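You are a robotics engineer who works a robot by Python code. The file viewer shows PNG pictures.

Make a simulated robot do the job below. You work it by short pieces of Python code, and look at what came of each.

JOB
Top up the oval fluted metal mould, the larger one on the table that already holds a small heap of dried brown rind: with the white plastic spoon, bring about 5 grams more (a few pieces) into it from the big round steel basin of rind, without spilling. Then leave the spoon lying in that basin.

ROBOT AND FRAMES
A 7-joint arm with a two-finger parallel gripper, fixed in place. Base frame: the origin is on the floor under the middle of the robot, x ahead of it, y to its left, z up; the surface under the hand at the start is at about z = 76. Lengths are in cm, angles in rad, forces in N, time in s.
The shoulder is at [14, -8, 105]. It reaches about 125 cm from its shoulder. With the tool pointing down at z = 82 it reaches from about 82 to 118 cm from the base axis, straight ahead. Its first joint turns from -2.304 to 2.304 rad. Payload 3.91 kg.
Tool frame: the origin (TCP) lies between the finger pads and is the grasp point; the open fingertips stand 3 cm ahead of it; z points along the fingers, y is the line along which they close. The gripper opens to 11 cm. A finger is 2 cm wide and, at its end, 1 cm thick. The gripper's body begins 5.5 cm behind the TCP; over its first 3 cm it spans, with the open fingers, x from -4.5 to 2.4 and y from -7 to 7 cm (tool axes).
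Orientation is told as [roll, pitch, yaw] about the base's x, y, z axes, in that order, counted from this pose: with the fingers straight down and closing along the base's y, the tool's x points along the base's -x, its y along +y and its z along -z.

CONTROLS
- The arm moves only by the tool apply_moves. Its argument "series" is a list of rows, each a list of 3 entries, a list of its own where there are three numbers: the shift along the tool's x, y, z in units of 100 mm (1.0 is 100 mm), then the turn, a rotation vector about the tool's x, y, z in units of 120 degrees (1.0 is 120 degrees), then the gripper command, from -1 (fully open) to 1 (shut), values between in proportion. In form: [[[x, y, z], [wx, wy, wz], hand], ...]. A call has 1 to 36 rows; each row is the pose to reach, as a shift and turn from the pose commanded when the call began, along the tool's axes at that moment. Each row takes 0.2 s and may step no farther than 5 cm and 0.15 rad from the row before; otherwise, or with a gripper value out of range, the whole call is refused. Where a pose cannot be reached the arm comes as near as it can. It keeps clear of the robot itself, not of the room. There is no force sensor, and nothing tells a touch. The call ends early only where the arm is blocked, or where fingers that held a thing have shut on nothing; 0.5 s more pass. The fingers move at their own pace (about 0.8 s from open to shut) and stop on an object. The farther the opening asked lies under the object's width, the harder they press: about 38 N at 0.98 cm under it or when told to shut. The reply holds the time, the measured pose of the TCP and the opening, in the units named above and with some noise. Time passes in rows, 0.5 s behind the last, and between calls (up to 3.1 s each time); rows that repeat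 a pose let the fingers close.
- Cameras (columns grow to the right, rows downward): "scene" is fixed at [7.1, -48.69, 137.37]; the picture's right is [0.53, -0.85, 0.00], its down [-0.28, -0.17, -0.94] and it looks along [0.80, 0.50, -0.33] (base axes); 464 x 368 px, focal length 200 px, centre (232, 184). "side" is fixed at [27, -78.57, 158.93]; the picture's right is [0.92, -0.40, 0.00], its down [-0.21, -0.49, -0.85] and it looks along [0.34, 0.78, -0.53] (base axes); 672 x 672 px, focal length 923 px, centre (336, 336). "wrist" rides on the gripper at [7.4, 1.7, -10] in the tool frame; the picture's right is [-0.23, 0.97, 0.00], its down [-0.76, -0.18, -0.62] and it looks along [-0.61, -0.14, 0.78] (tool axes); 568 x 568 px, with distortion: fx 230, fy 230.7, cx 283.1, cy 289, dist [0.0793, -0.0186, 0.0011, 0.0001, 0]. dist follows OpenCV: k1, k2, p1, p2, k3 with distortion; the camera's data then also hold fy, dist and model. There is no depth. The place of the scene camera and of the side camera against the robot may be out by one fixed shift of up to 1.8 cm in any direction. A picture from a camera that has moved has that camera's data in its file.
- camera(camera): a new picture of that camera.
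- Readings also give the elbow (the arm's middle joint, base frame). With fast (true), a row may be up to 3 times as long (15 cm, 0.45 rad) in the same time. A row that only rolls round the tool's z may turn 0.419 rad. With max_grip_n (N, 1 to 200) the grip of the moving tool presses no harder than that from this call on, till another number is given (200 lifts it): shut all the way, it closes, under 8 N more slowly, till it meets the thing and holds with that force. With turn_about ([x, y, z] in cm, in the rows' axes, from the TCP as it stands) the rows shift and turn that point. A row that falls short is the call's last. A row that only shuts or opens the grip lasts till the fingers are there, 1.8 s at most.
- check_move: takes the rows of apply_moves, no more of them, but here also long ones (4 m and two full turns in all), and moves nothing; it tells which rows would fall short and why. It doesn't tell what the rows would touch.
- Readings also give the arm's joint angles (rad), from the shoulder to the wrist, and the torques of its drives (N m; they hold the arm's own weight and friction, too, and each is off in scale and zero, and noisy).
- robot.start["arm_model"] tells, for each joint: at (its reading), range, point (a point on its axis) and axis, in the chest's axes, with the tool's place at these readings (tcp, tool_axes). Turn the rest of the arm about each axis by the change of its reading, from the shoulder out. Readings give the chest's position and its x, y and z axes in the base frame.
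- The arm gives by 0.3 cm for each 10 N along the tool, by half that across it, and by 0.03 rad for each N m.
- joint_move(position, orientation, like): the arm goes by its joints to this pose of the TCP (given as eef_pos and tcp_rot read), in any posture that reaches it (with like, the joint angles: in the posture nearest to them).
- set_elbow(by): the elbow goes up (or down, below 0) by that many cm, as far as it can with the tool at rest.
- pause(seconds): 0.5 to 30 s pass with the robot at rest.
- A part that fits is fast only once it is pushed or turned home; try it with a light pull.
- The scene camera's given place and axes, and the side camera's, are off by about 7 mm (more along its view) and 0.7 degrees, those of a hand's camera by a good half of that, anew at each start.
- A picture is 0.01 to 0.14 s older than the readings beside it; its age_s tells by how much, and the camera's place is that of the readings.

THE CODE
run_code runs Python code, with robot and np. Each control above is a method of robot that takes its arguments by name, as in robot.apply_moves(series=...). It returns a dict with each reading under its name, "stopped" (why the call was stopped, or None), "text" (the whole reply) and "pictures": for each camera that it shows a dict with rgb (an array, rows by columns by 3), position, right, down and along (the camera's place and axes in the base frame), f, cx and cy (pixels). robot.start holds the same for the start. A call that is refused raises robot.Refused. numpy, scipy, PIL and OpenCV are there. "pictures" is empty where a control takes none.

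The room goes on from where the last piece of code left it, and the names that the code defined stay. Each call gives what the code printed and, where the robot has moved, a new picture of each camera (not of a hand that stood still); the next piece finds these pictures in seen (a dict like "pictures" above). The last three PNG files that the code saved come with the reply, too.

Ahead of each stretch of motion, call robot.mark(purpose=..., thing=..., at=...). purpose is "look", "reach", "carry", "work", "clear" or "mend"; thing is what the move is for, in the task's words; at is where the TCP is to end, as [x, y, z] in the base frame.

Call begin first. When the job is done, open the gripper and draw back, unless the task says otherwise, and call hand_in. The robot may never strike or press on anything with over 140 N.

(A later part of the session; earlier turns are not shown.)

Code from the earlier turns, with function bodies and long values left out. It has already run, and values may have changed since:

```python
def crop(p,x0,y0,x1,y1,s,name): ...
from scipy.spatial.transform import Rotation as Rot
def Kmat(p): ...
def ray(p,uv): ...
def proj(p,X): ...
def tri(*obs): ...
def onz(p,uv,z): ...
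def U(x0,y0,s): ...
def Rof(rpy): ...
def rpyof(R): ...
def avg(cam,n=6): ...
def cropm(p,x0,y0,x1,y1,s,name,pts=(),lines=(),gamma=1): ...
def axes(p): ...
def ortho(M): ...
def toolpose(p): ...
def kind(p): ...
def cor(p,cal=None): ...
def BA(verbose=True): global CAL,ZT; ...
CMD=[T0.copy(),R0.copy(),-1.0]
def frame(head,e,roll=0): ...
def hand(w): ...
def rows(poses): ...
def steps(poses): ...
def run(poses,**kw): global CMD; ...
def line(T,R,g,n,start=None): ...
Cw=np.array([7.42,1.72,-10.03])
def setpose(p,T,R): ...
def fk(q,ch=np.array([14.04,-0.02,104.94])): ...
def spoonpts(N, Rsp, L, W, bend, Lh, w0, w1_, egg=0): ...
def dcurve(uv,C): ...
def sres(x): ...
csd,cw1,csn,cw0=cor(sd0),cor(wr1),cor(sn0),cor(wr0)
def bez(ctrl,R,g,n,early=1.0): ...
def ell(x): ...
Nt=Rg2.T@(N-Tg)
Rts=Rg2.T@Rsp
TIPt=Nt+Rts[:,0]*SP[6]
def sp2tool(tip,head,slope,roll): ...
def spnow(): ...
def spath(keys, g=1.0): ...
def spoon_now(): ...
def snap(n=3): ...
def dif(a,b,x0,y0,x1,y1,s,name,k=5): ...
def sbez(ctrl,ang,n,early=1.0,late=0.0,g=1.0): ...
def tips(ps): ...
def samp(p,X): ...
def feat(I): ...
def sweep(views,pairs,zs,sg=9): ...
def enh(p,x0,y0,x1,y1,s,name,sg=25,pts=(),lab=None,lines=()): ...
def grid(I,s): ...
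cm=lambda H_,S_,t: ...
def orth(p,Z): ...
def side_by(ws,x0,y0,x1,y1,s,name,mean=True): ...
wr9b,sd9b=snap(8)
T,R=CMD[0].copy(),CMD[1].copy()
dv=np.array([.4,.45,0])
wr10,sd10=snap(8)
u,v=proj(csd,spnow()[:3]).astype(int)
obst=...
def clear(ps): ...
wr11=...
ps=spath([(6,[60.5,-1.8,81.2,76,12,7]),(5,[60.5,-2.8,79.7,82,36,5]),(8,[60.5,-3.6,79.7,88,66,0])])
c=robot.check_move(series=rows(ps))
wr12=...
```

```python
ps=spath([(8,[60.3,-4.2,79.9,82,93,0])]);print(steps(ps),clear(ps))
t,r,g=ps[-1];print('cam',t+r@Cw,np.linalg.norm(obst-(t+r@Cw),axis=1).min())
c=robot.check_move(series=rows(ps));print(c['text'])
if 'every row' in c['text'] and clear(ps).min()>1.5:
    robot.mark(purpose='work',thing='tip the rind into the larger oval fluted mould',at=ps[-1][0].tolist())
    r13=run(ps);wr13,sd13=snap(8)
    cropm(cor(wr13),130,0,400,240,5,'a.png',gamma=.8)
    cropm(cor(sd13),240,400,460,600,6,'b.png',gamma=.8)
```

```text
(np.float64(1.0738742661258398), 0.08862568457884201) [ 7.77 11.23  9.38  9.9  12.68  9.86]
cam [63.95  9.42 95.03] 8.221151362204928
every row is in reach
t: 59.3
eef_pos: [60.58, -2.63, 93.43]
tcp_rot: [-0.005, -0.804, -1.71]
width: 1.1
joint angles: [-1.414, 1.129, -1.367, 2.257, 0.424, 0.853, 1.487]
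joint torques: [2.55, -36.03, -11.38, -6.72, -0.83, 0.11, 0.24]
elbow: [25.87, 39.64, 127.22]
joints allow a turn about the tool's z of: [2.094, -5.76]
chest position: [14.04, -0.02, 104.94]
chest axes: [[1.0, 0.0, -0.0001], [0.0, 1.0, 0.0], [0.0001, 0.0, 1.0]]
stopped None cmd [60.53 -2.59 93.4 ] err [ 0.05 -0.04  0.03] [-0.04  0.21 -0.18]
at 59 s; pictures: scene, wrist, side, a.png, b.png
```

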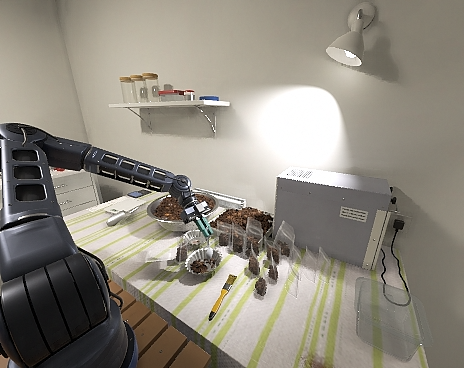

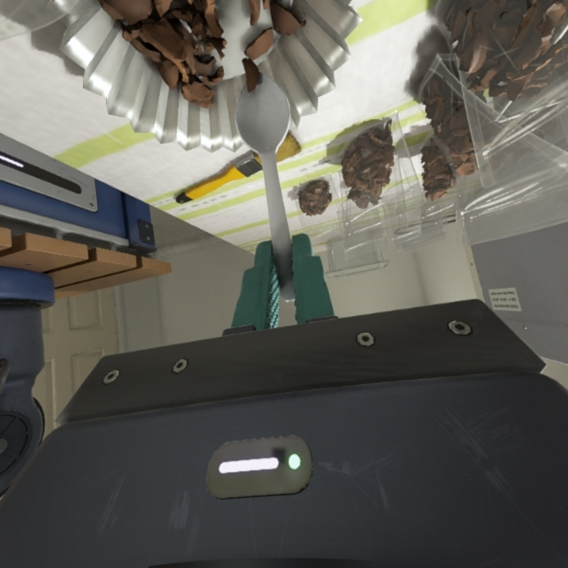

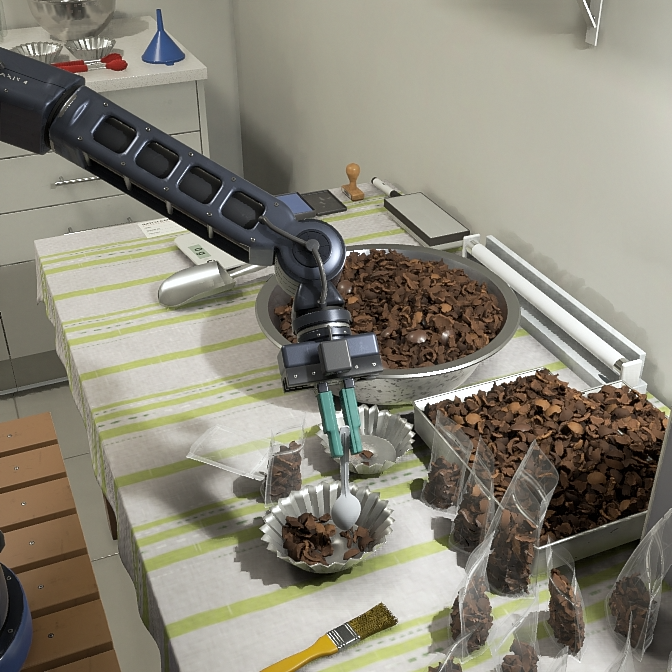

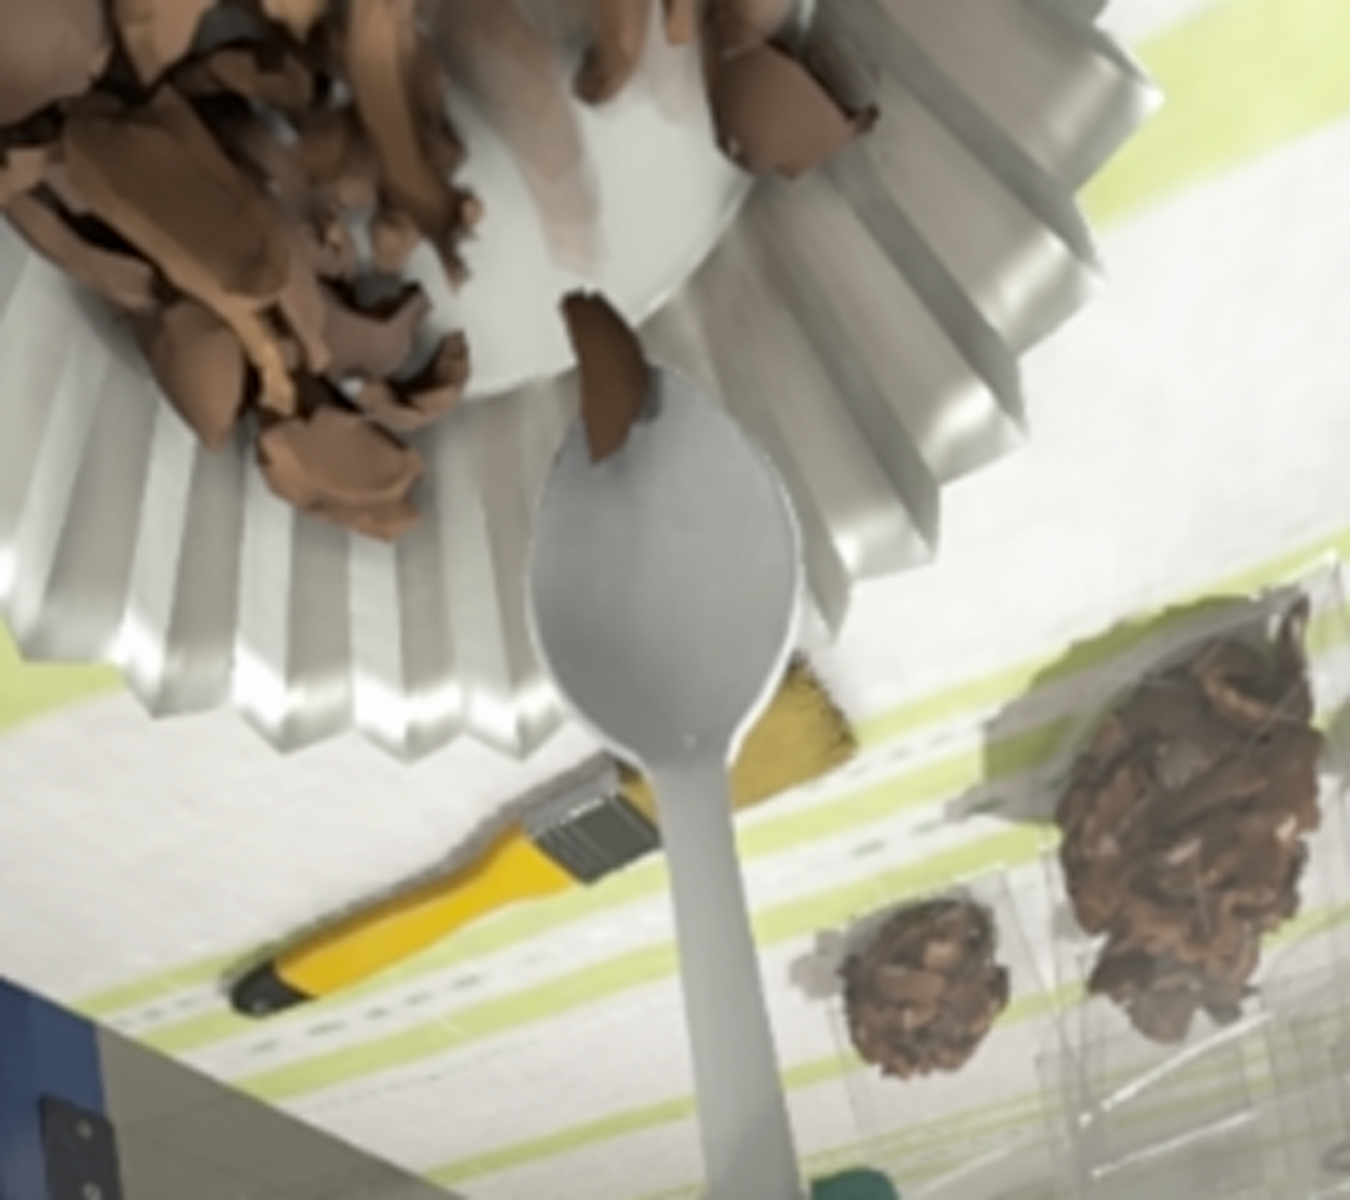

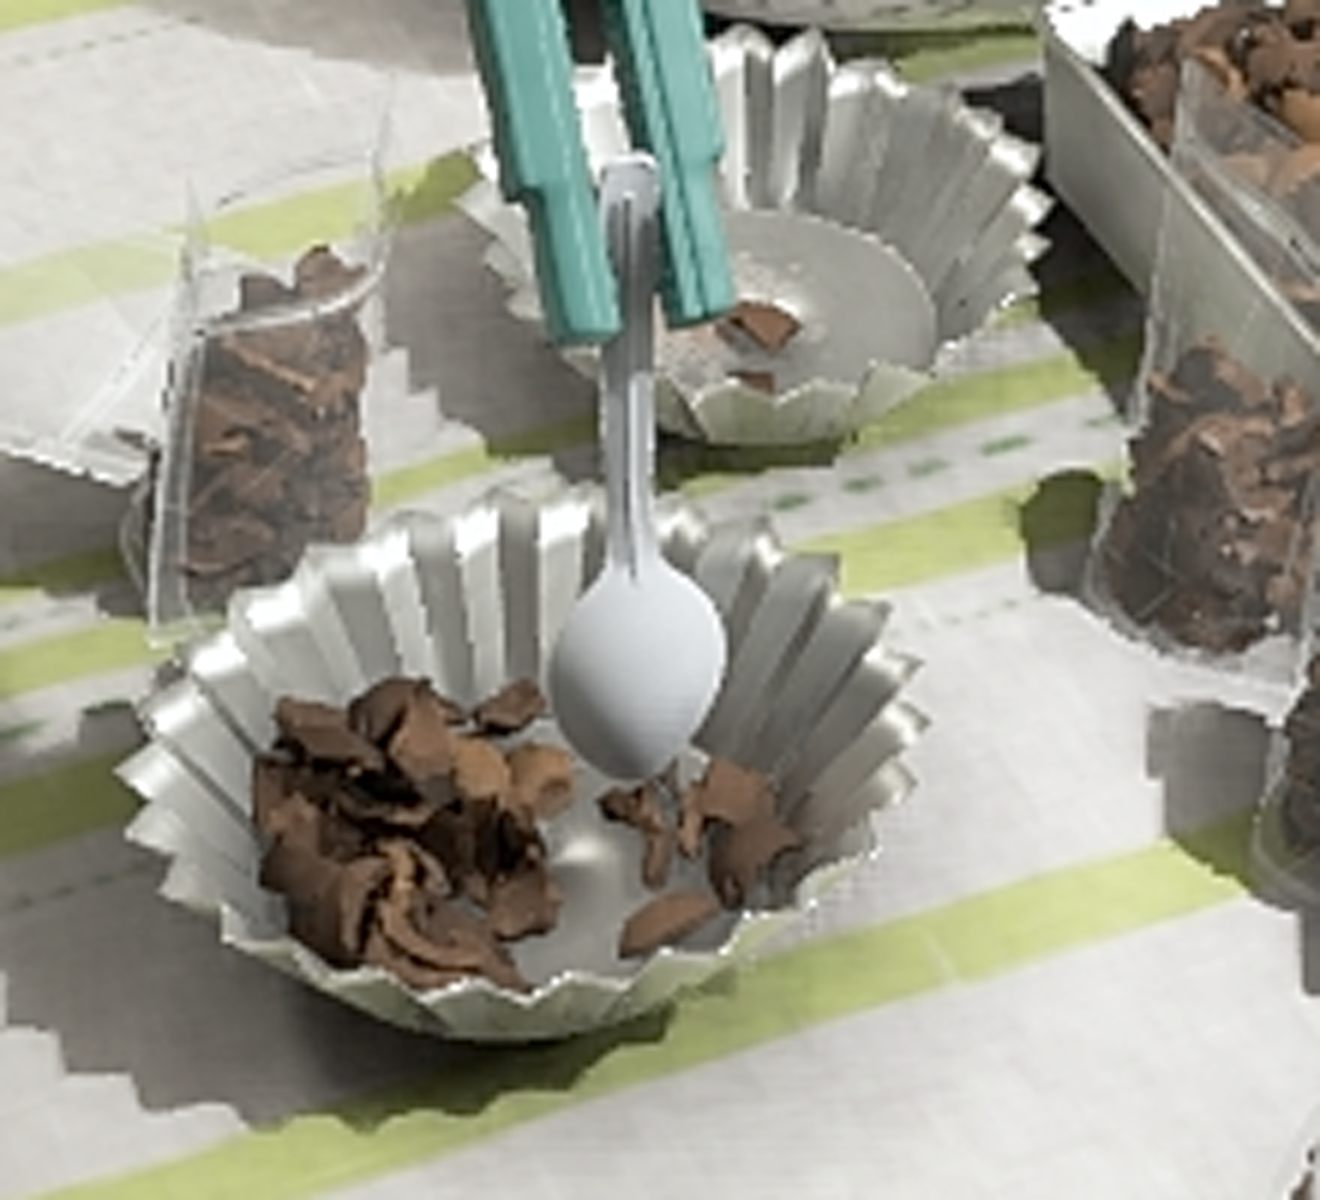

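```python
wr14,sd14=snap(3)
cropm(cor(wr14),130,0,400,240,5,'a.png',gamma=.8)
cropm(cor(sd14),255,470,405,590,10,'b.png',gamma=.8)
cropm(cor(sd14),130,380,530,672,3.5,'c.png')
```

```text
at 63 s; pictures: a.png, b.png, c.png
```

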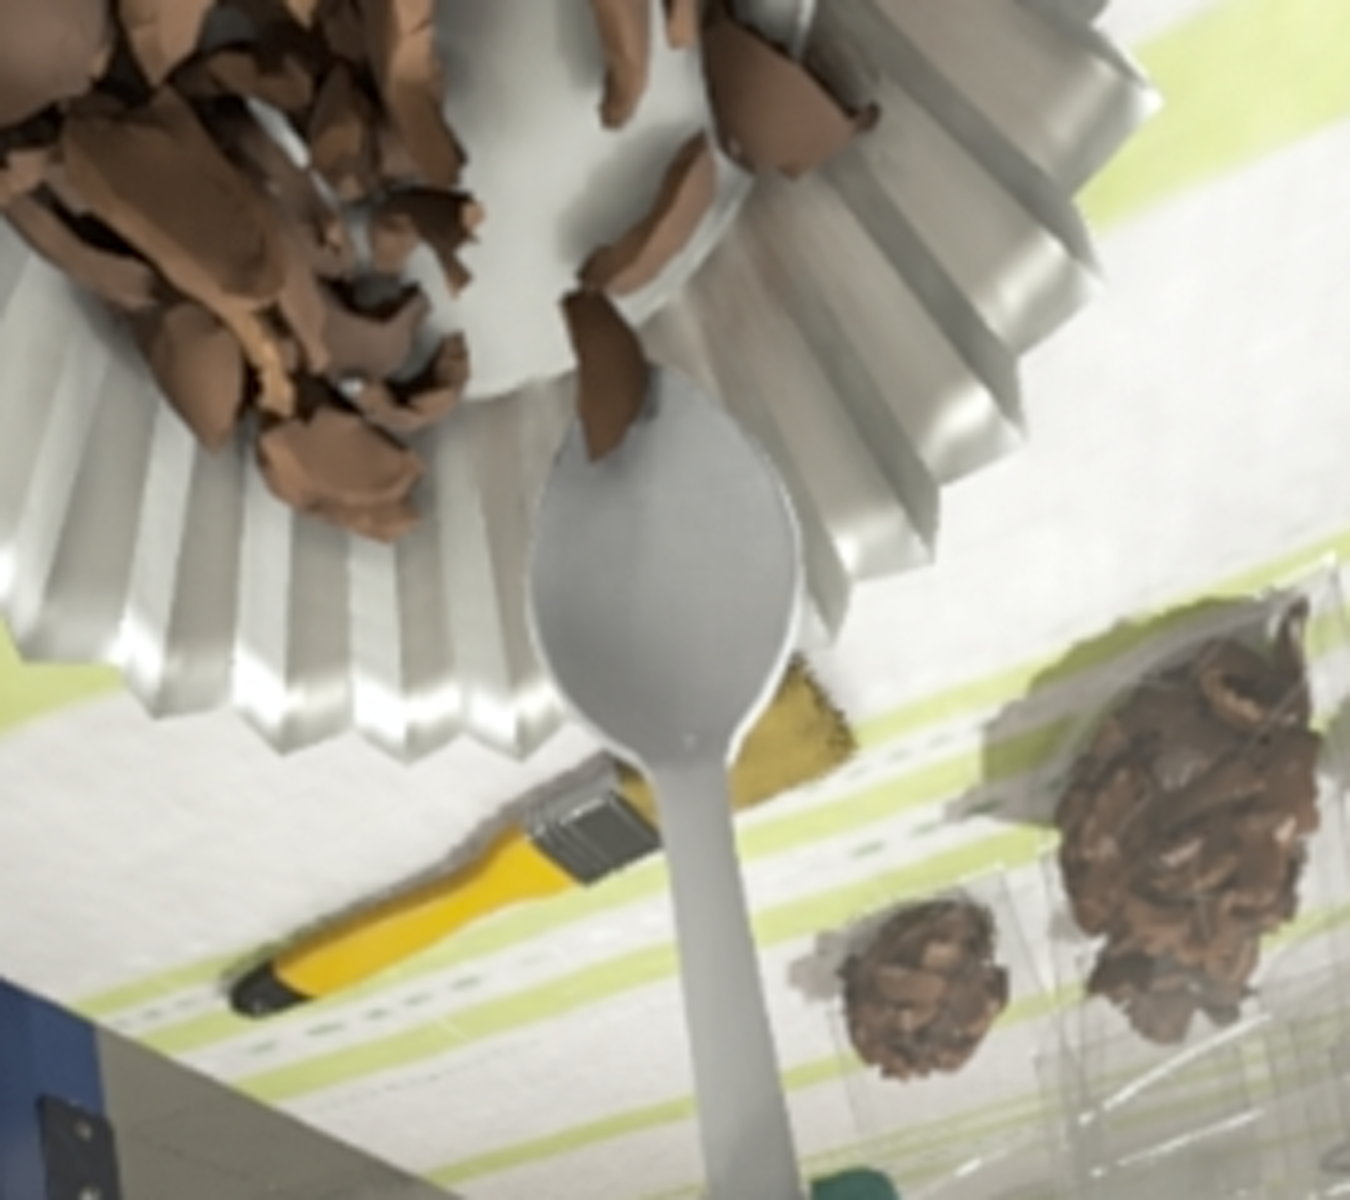

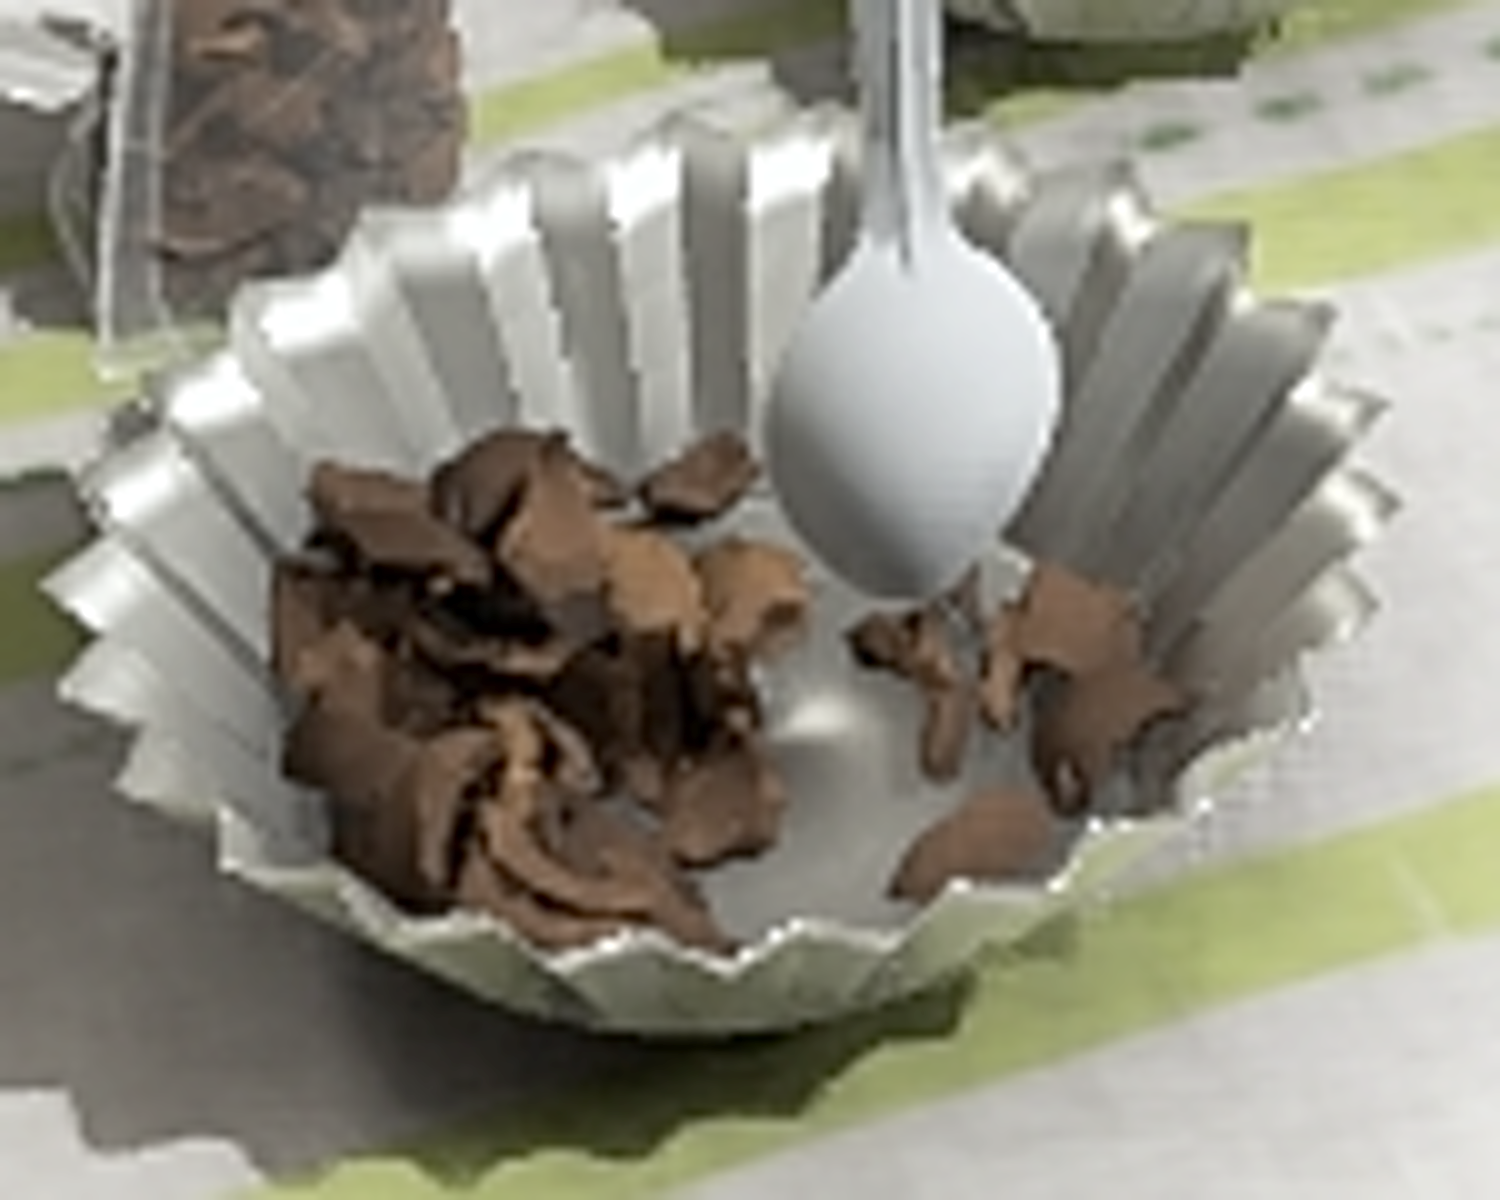

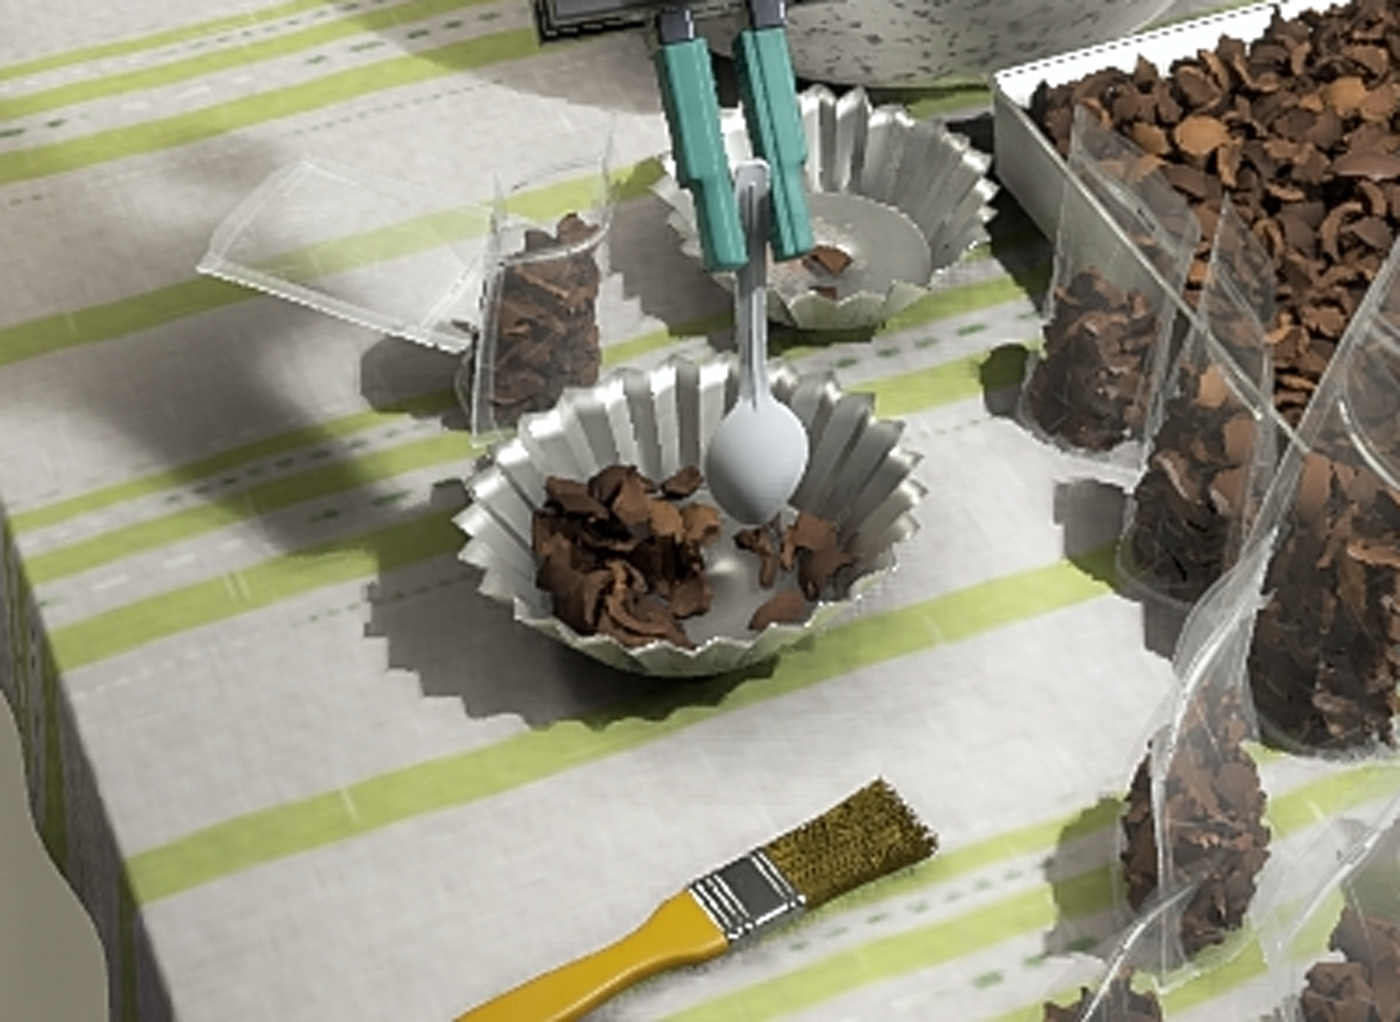

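```python
cw14=cor(wr14);ua=U(130,0,5);us=U(255,470,10)
print(spnow())
print('tip',tri((cw14,ua(640,358)),(csd,us(905,598))))
for a,b in [((585,290),(885,665)),((562,300),(848,640)),((600,292),(900,665))]: print(tri((cw14,ua(*a)),(csd,us(*b))))
print('left piece ends',tri((cw14,ua(585,285)),(csd,us(893,890))),tri((cw14,ua(705,135)),(csd,us(1045,810))))
cropm(cw14,215,20,305,130,12,'a.png',gamma=.6,lines=spoon_now())
cropm(cor(sd14),320,505,380,565,20,'b.png',gamma=.7,lines=spoon_now())
side_by([wr11,wr12,wr14],215,45,305,135,6,'c.png',False)
```

```text
[ 60.3  -4.2  79.9 -98.   87.  180. ]
tip (array([60.32, -4.37, 79.58]), [0.1, 0.1])
(array([59.92, -4.29, 78.54]), [0.06, 0.06])
(array([59.61, -4.01, 78.83]), [0.0, 0.0])
(array([60.08, -4.38, 78.56]), [0.06, 0.06])
left piece ends (array([59.39, -5.89, 76.48]), [0.0, 0.0]) (array([61.65, -5.19, 76.25]), [0.07, 0.07])
at 63 s; pictures: a.png, b.png, c.png
```

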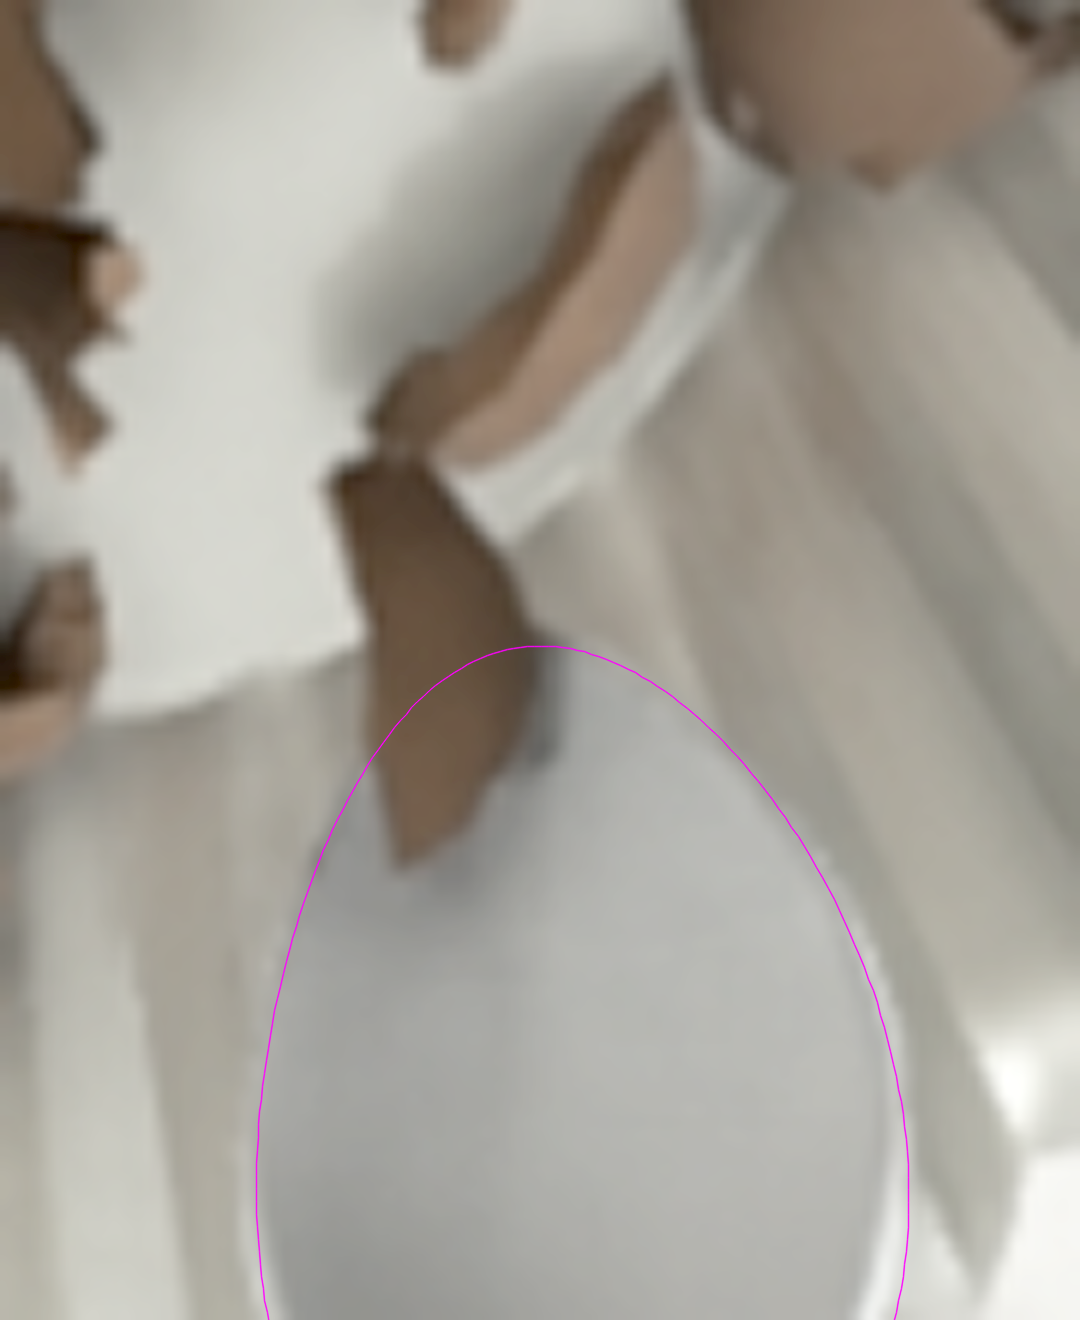

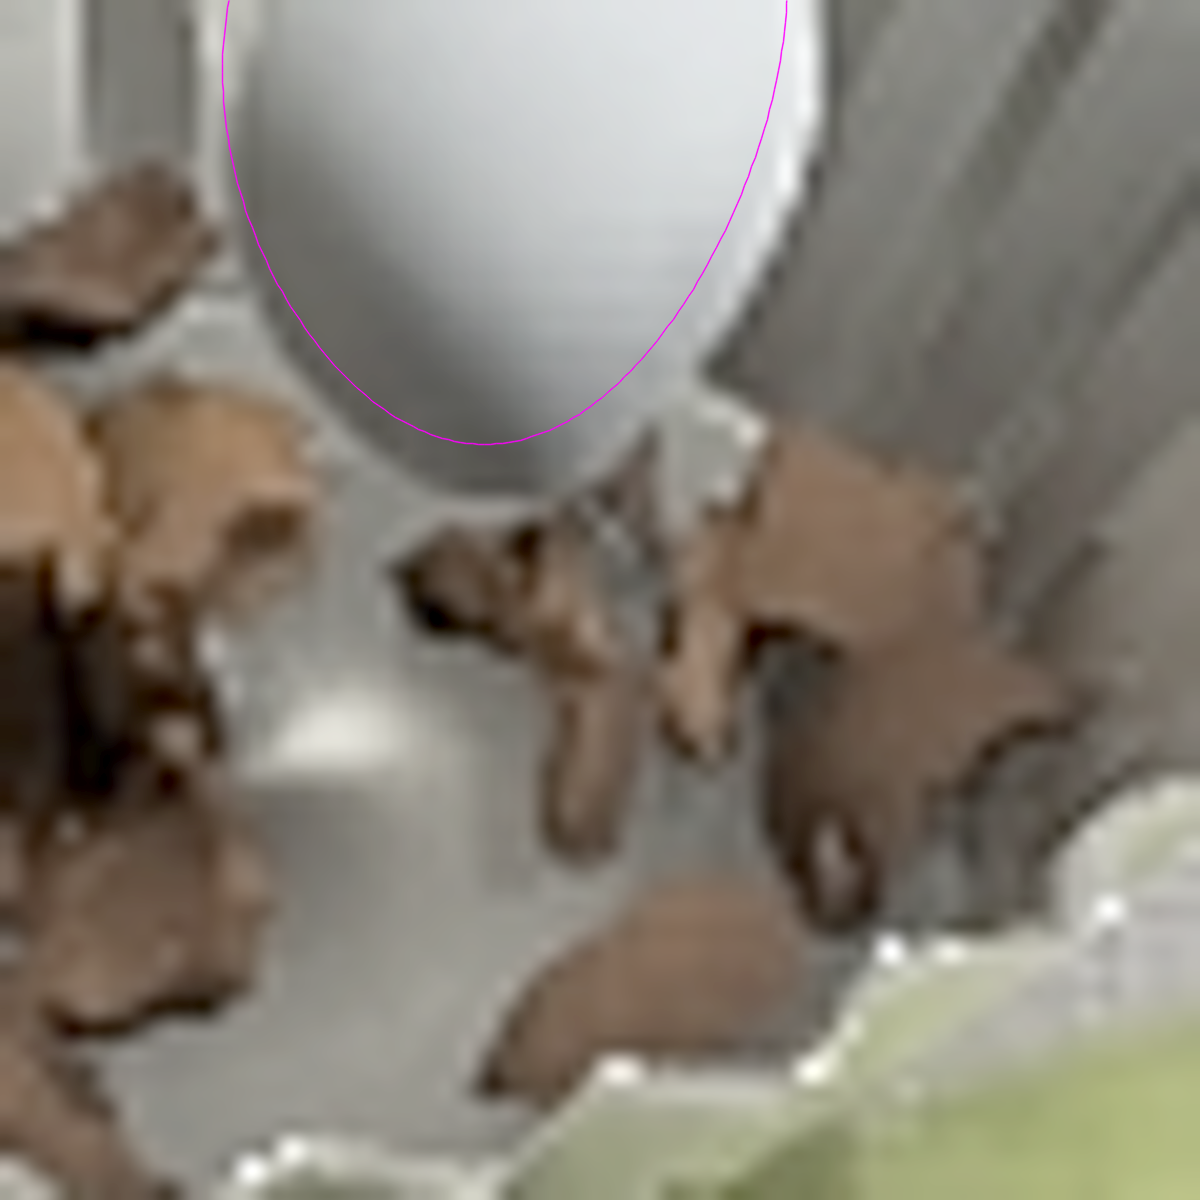

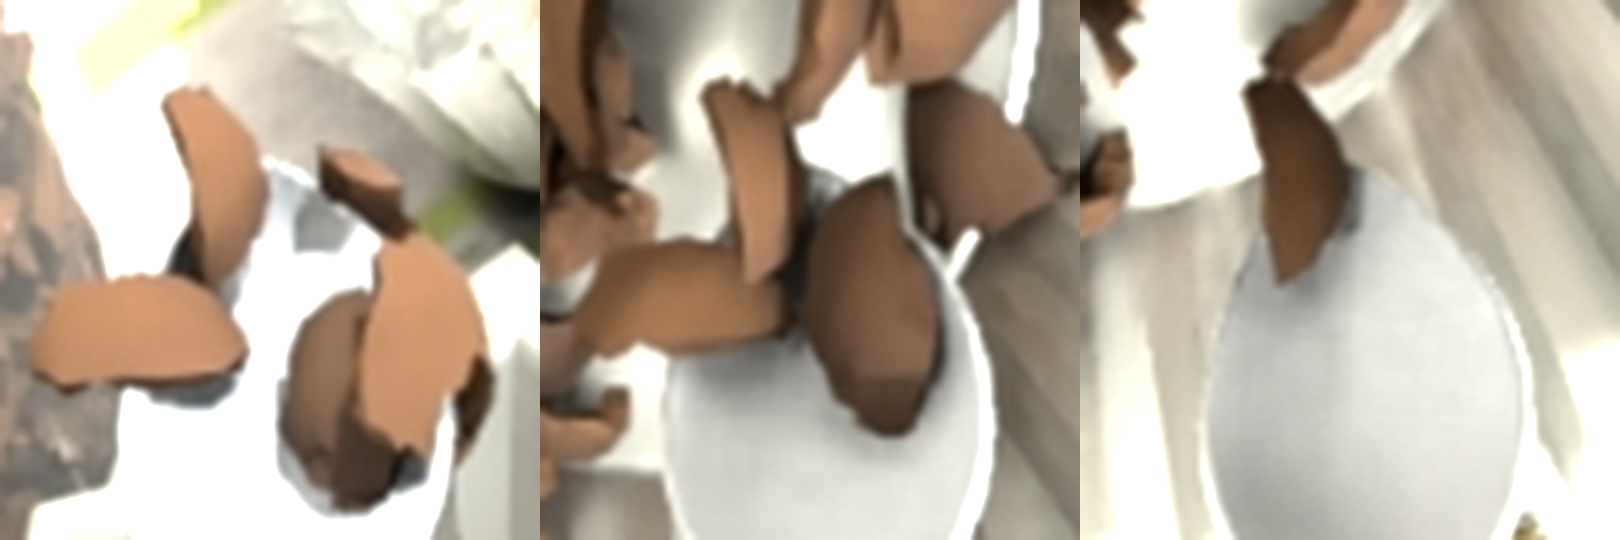

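```python
def spnow():
    T,R=CMD[:2];e=np.degrees(Rot.from_matrix(R@Rts).as_euler('ZYX'))
    if abs(e[2])>120: e=np.array([(e[0]+180)%360,180-e[1],(e[2]%360)-180])
    return np.r_[T+R@TIPt,e]
print(spnow())
ps=spath([(6,[60.0,-2.9,76.9,82,93,0]),(4,[59.9,-4.5,76.9,82,93,0]),(5,[59.9,-4.6,80.0,82,86,0])]);print(steps(ps),clear(ps))
print('cam',min(np.linalg.norm(obst-(t+r@Cw),axis=1).min() for t,r,g in ps))
c=robot.check_move(series=rows(ps));print(c['text'])
if 'every row' in c['text'] and clear(ps).min()>1.5 and steps(ps)[1]<.1:
    robot.mark(purpose='work',thing='wipe the last piece of rind off into the mould',at=ps[-1][0].tolist())
    r15=run(ps);wr15,sd15=snap(2)
    cropm(cor(wr15),130,0,400,240,5,'a.png',gamma=.8)
    cropm(cor(sd15),255,470,405,590,10,'b.png',gamma=.8)
```

```text
[60.3 -4.2 79.9 82.  93.  -0. ]
(np.float64(1.0755809349788257), 0.03616322210132263) [4.49 8.11 6.55 6.9  9.64 9.87]
cam 5.519451303053286
every row is in reach
t: 69.1
eef_pos: [59.96, -4.52, 93.68]
tcp_rot: [0.001, -0.683, -1.714]
width: 1.1
joint angles: [-1.374, 1.031, -1.365, 2.302, 0.478, 0.785, 1.408]
joint torques: [2.09, -33.99, -10.57, -7.45, -0.57, -0.04, 0.18]
elbow: [27.62, 37.25, 131.87]
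joints allow a turn about the tool's z of: [2.269, -5.585]
chest position: [14.04, -0.02, 104.94]
chest axes: [[1.0, 0.0, -0.0001], [0.0, 1.0, 0.0], [0.0001, 0.0, 1.0]]
stopped None cmd [59.9  -4.63 93.59] err [0.06 0.11 0.09] [-0.14 -0.03 -0.17]
at 69 s; pictures: scene, wrist, side, a.png, b.png
```

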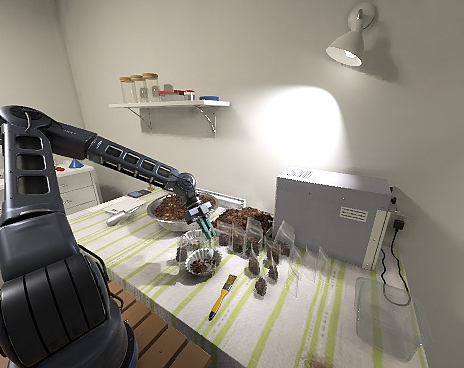

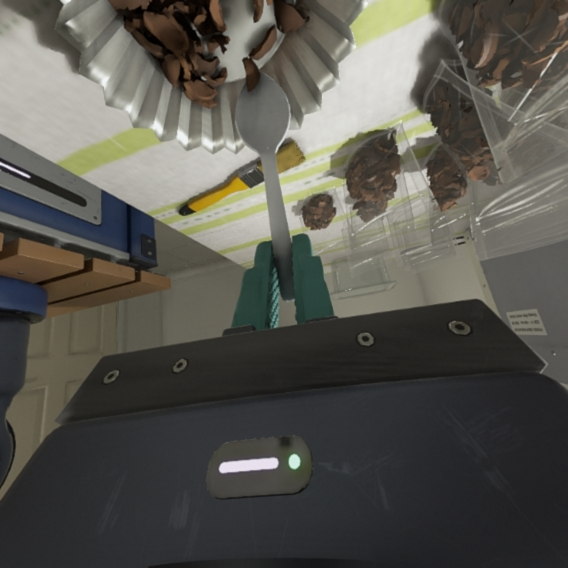

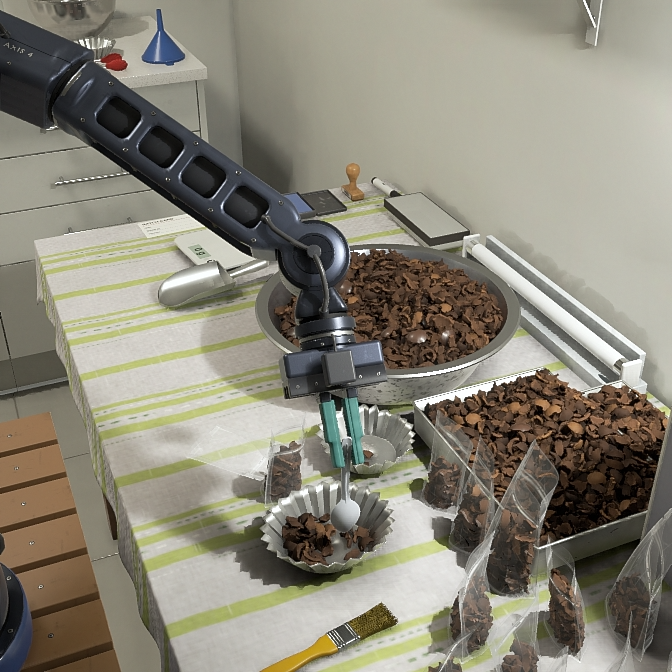

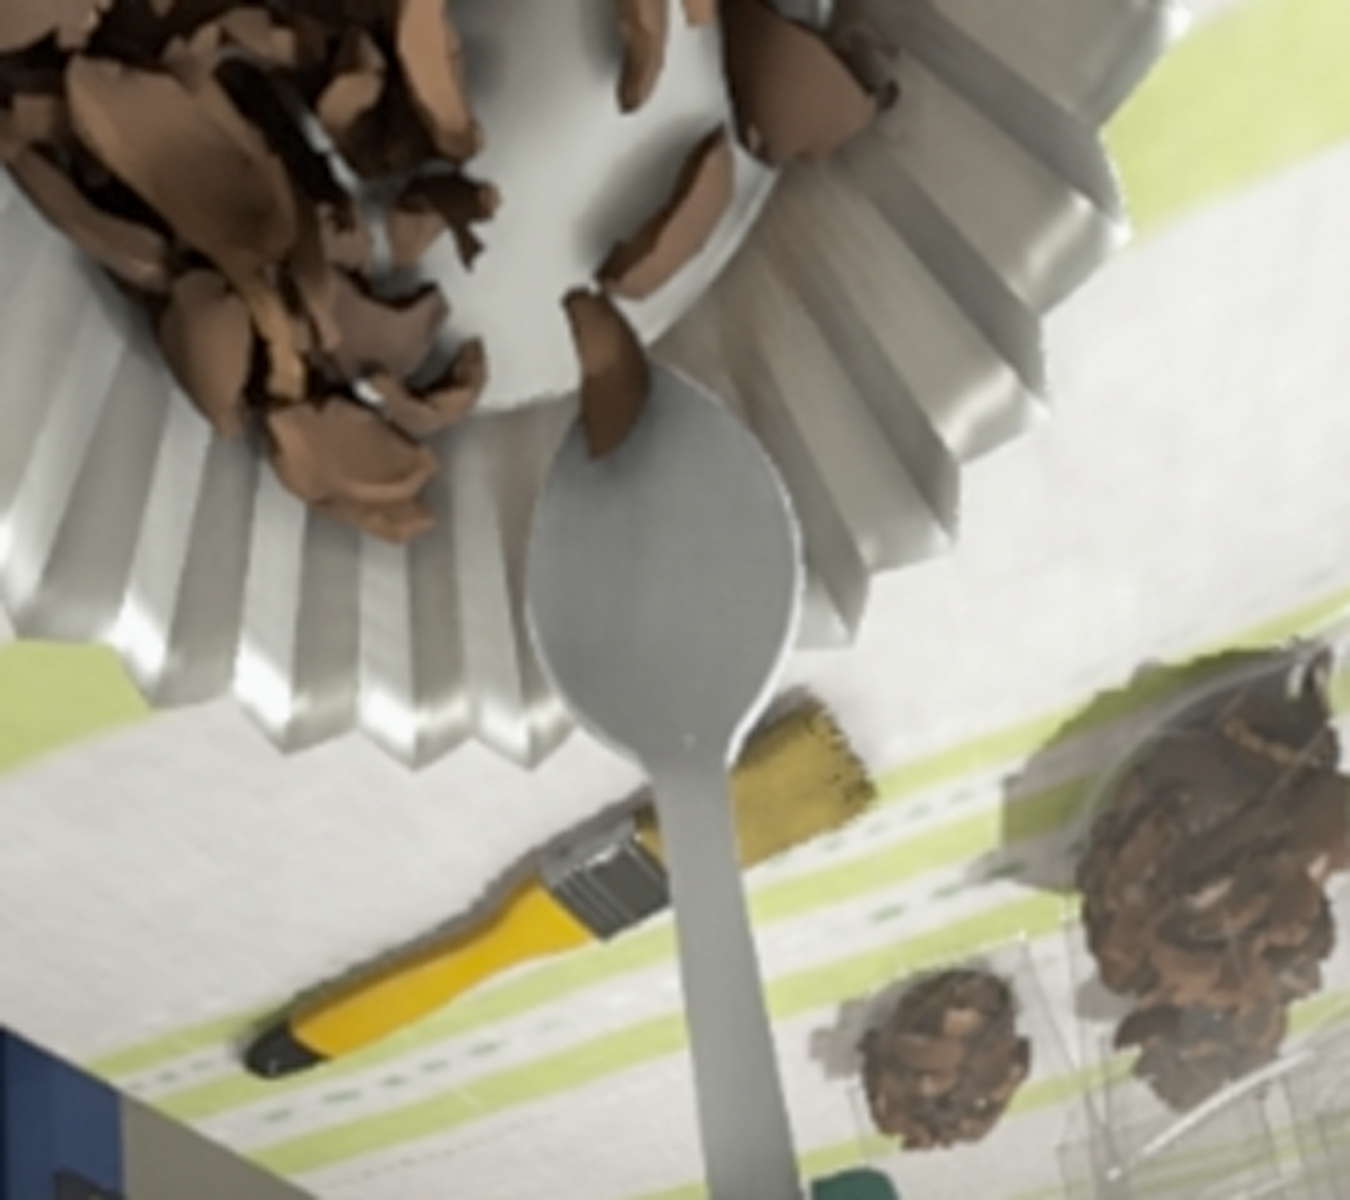

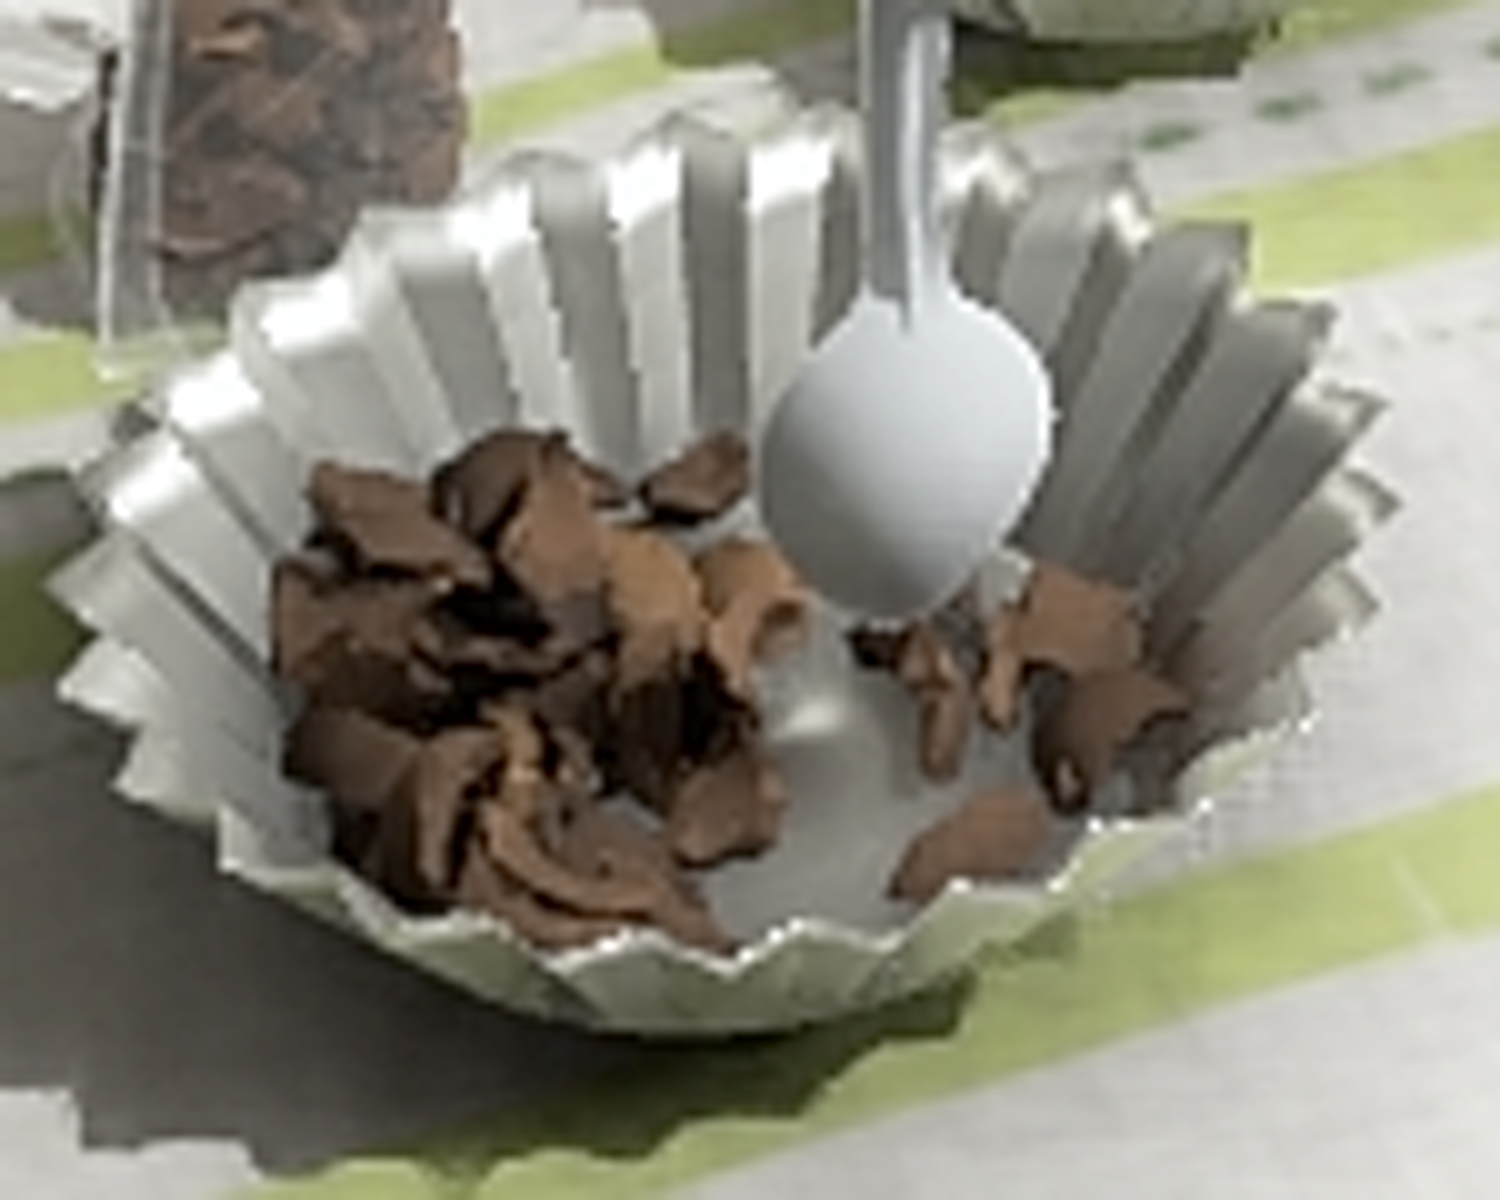

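```python
ps=sbez([[59.9,-4.5,88],[60,-3,96],[72,14,96],[84,29,90.5]],[90,22,0],25,.5);print(steps(ps),clear(ps))
print(np.c_[tips(ps),[np.degrees(np.arcsin(-(r@Rts)[2,0])) for t,r,g in ps]][::2])
c=robot.check_move(series=rows(ps));print(c['text'])
if 'every row' in c['text'] and clear(ps).min()>1.5 and steps(ps)[1]<.15:
    robot.mark(purpose='carry',thing='white plastic spoon to the big round steel basin',at=ps[-1][0].tolist())
    r16=run(ps);wr16,sd16=snap(6)
    enh(cor(wr16),110,0,410,200,5,'a.png',14)
    cropm(cor(sd16),255,470,405,590,10,'b.png',gamma=.8)
```

```text
(np.float64(3.7150291578888703), 0.14080789725889645) [ 9.94 13.17  8.75 11.52 14.57  7.44]
[[59.9  -4.6  80.13 84.99]
 [59.9  -4.57 81.12 77.33]
 [59.94 -4.44 83.03 63.89]
 [60.18 -3.95 85.62 48.  ]
 [60.91 -2.67 88.5  33.6 ]
 [62.52 -0.13 91.14 24.25]
 [65.26  3.93 93.04 22.  ]
 [69.04  9.27 93.9  22.  ]
 [73.39 15.21 93.73 22.  ]
 [77.61 20.81 92.85 22.  ]
 [81.04 25.26 91.73 22.  ]
 [83.25 28.05 90.84 22.  ]
 [84.   29.   90.5  22.  ]]
every row is in reach
t: 77.6
eef_pos: [84.08, 16.73, 96.5]
tcp_rot: [-0.002, 0.433, -1.57]
width: 1.1
joint angles: [-0.747, 0.709, -0.719, 1.775, 1.077, 1.051, 1.049]
joint torques: [2.45, -42.75, -4.21, -14.57, 0.26, 0.36, 0.19]
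elbow: [43.77, 15.64, 143.83]
joints allow a turn about the tool's z of: [2.094, -5.585]
chest position: [14.05, -0.02, 104.94]
chest axes: [[1.0, 0.0, -0.0001], [0.0, 1.0, 0.0], [0.0001, 0.0, 1.0]]
stopped None cmd [84.   16.77 96.43] err [ 0.08 -0.04  0.07] [-0.19  0.1   0.09]
at 78 s; pictures: scene, wrist, side, a.png, b.png
```

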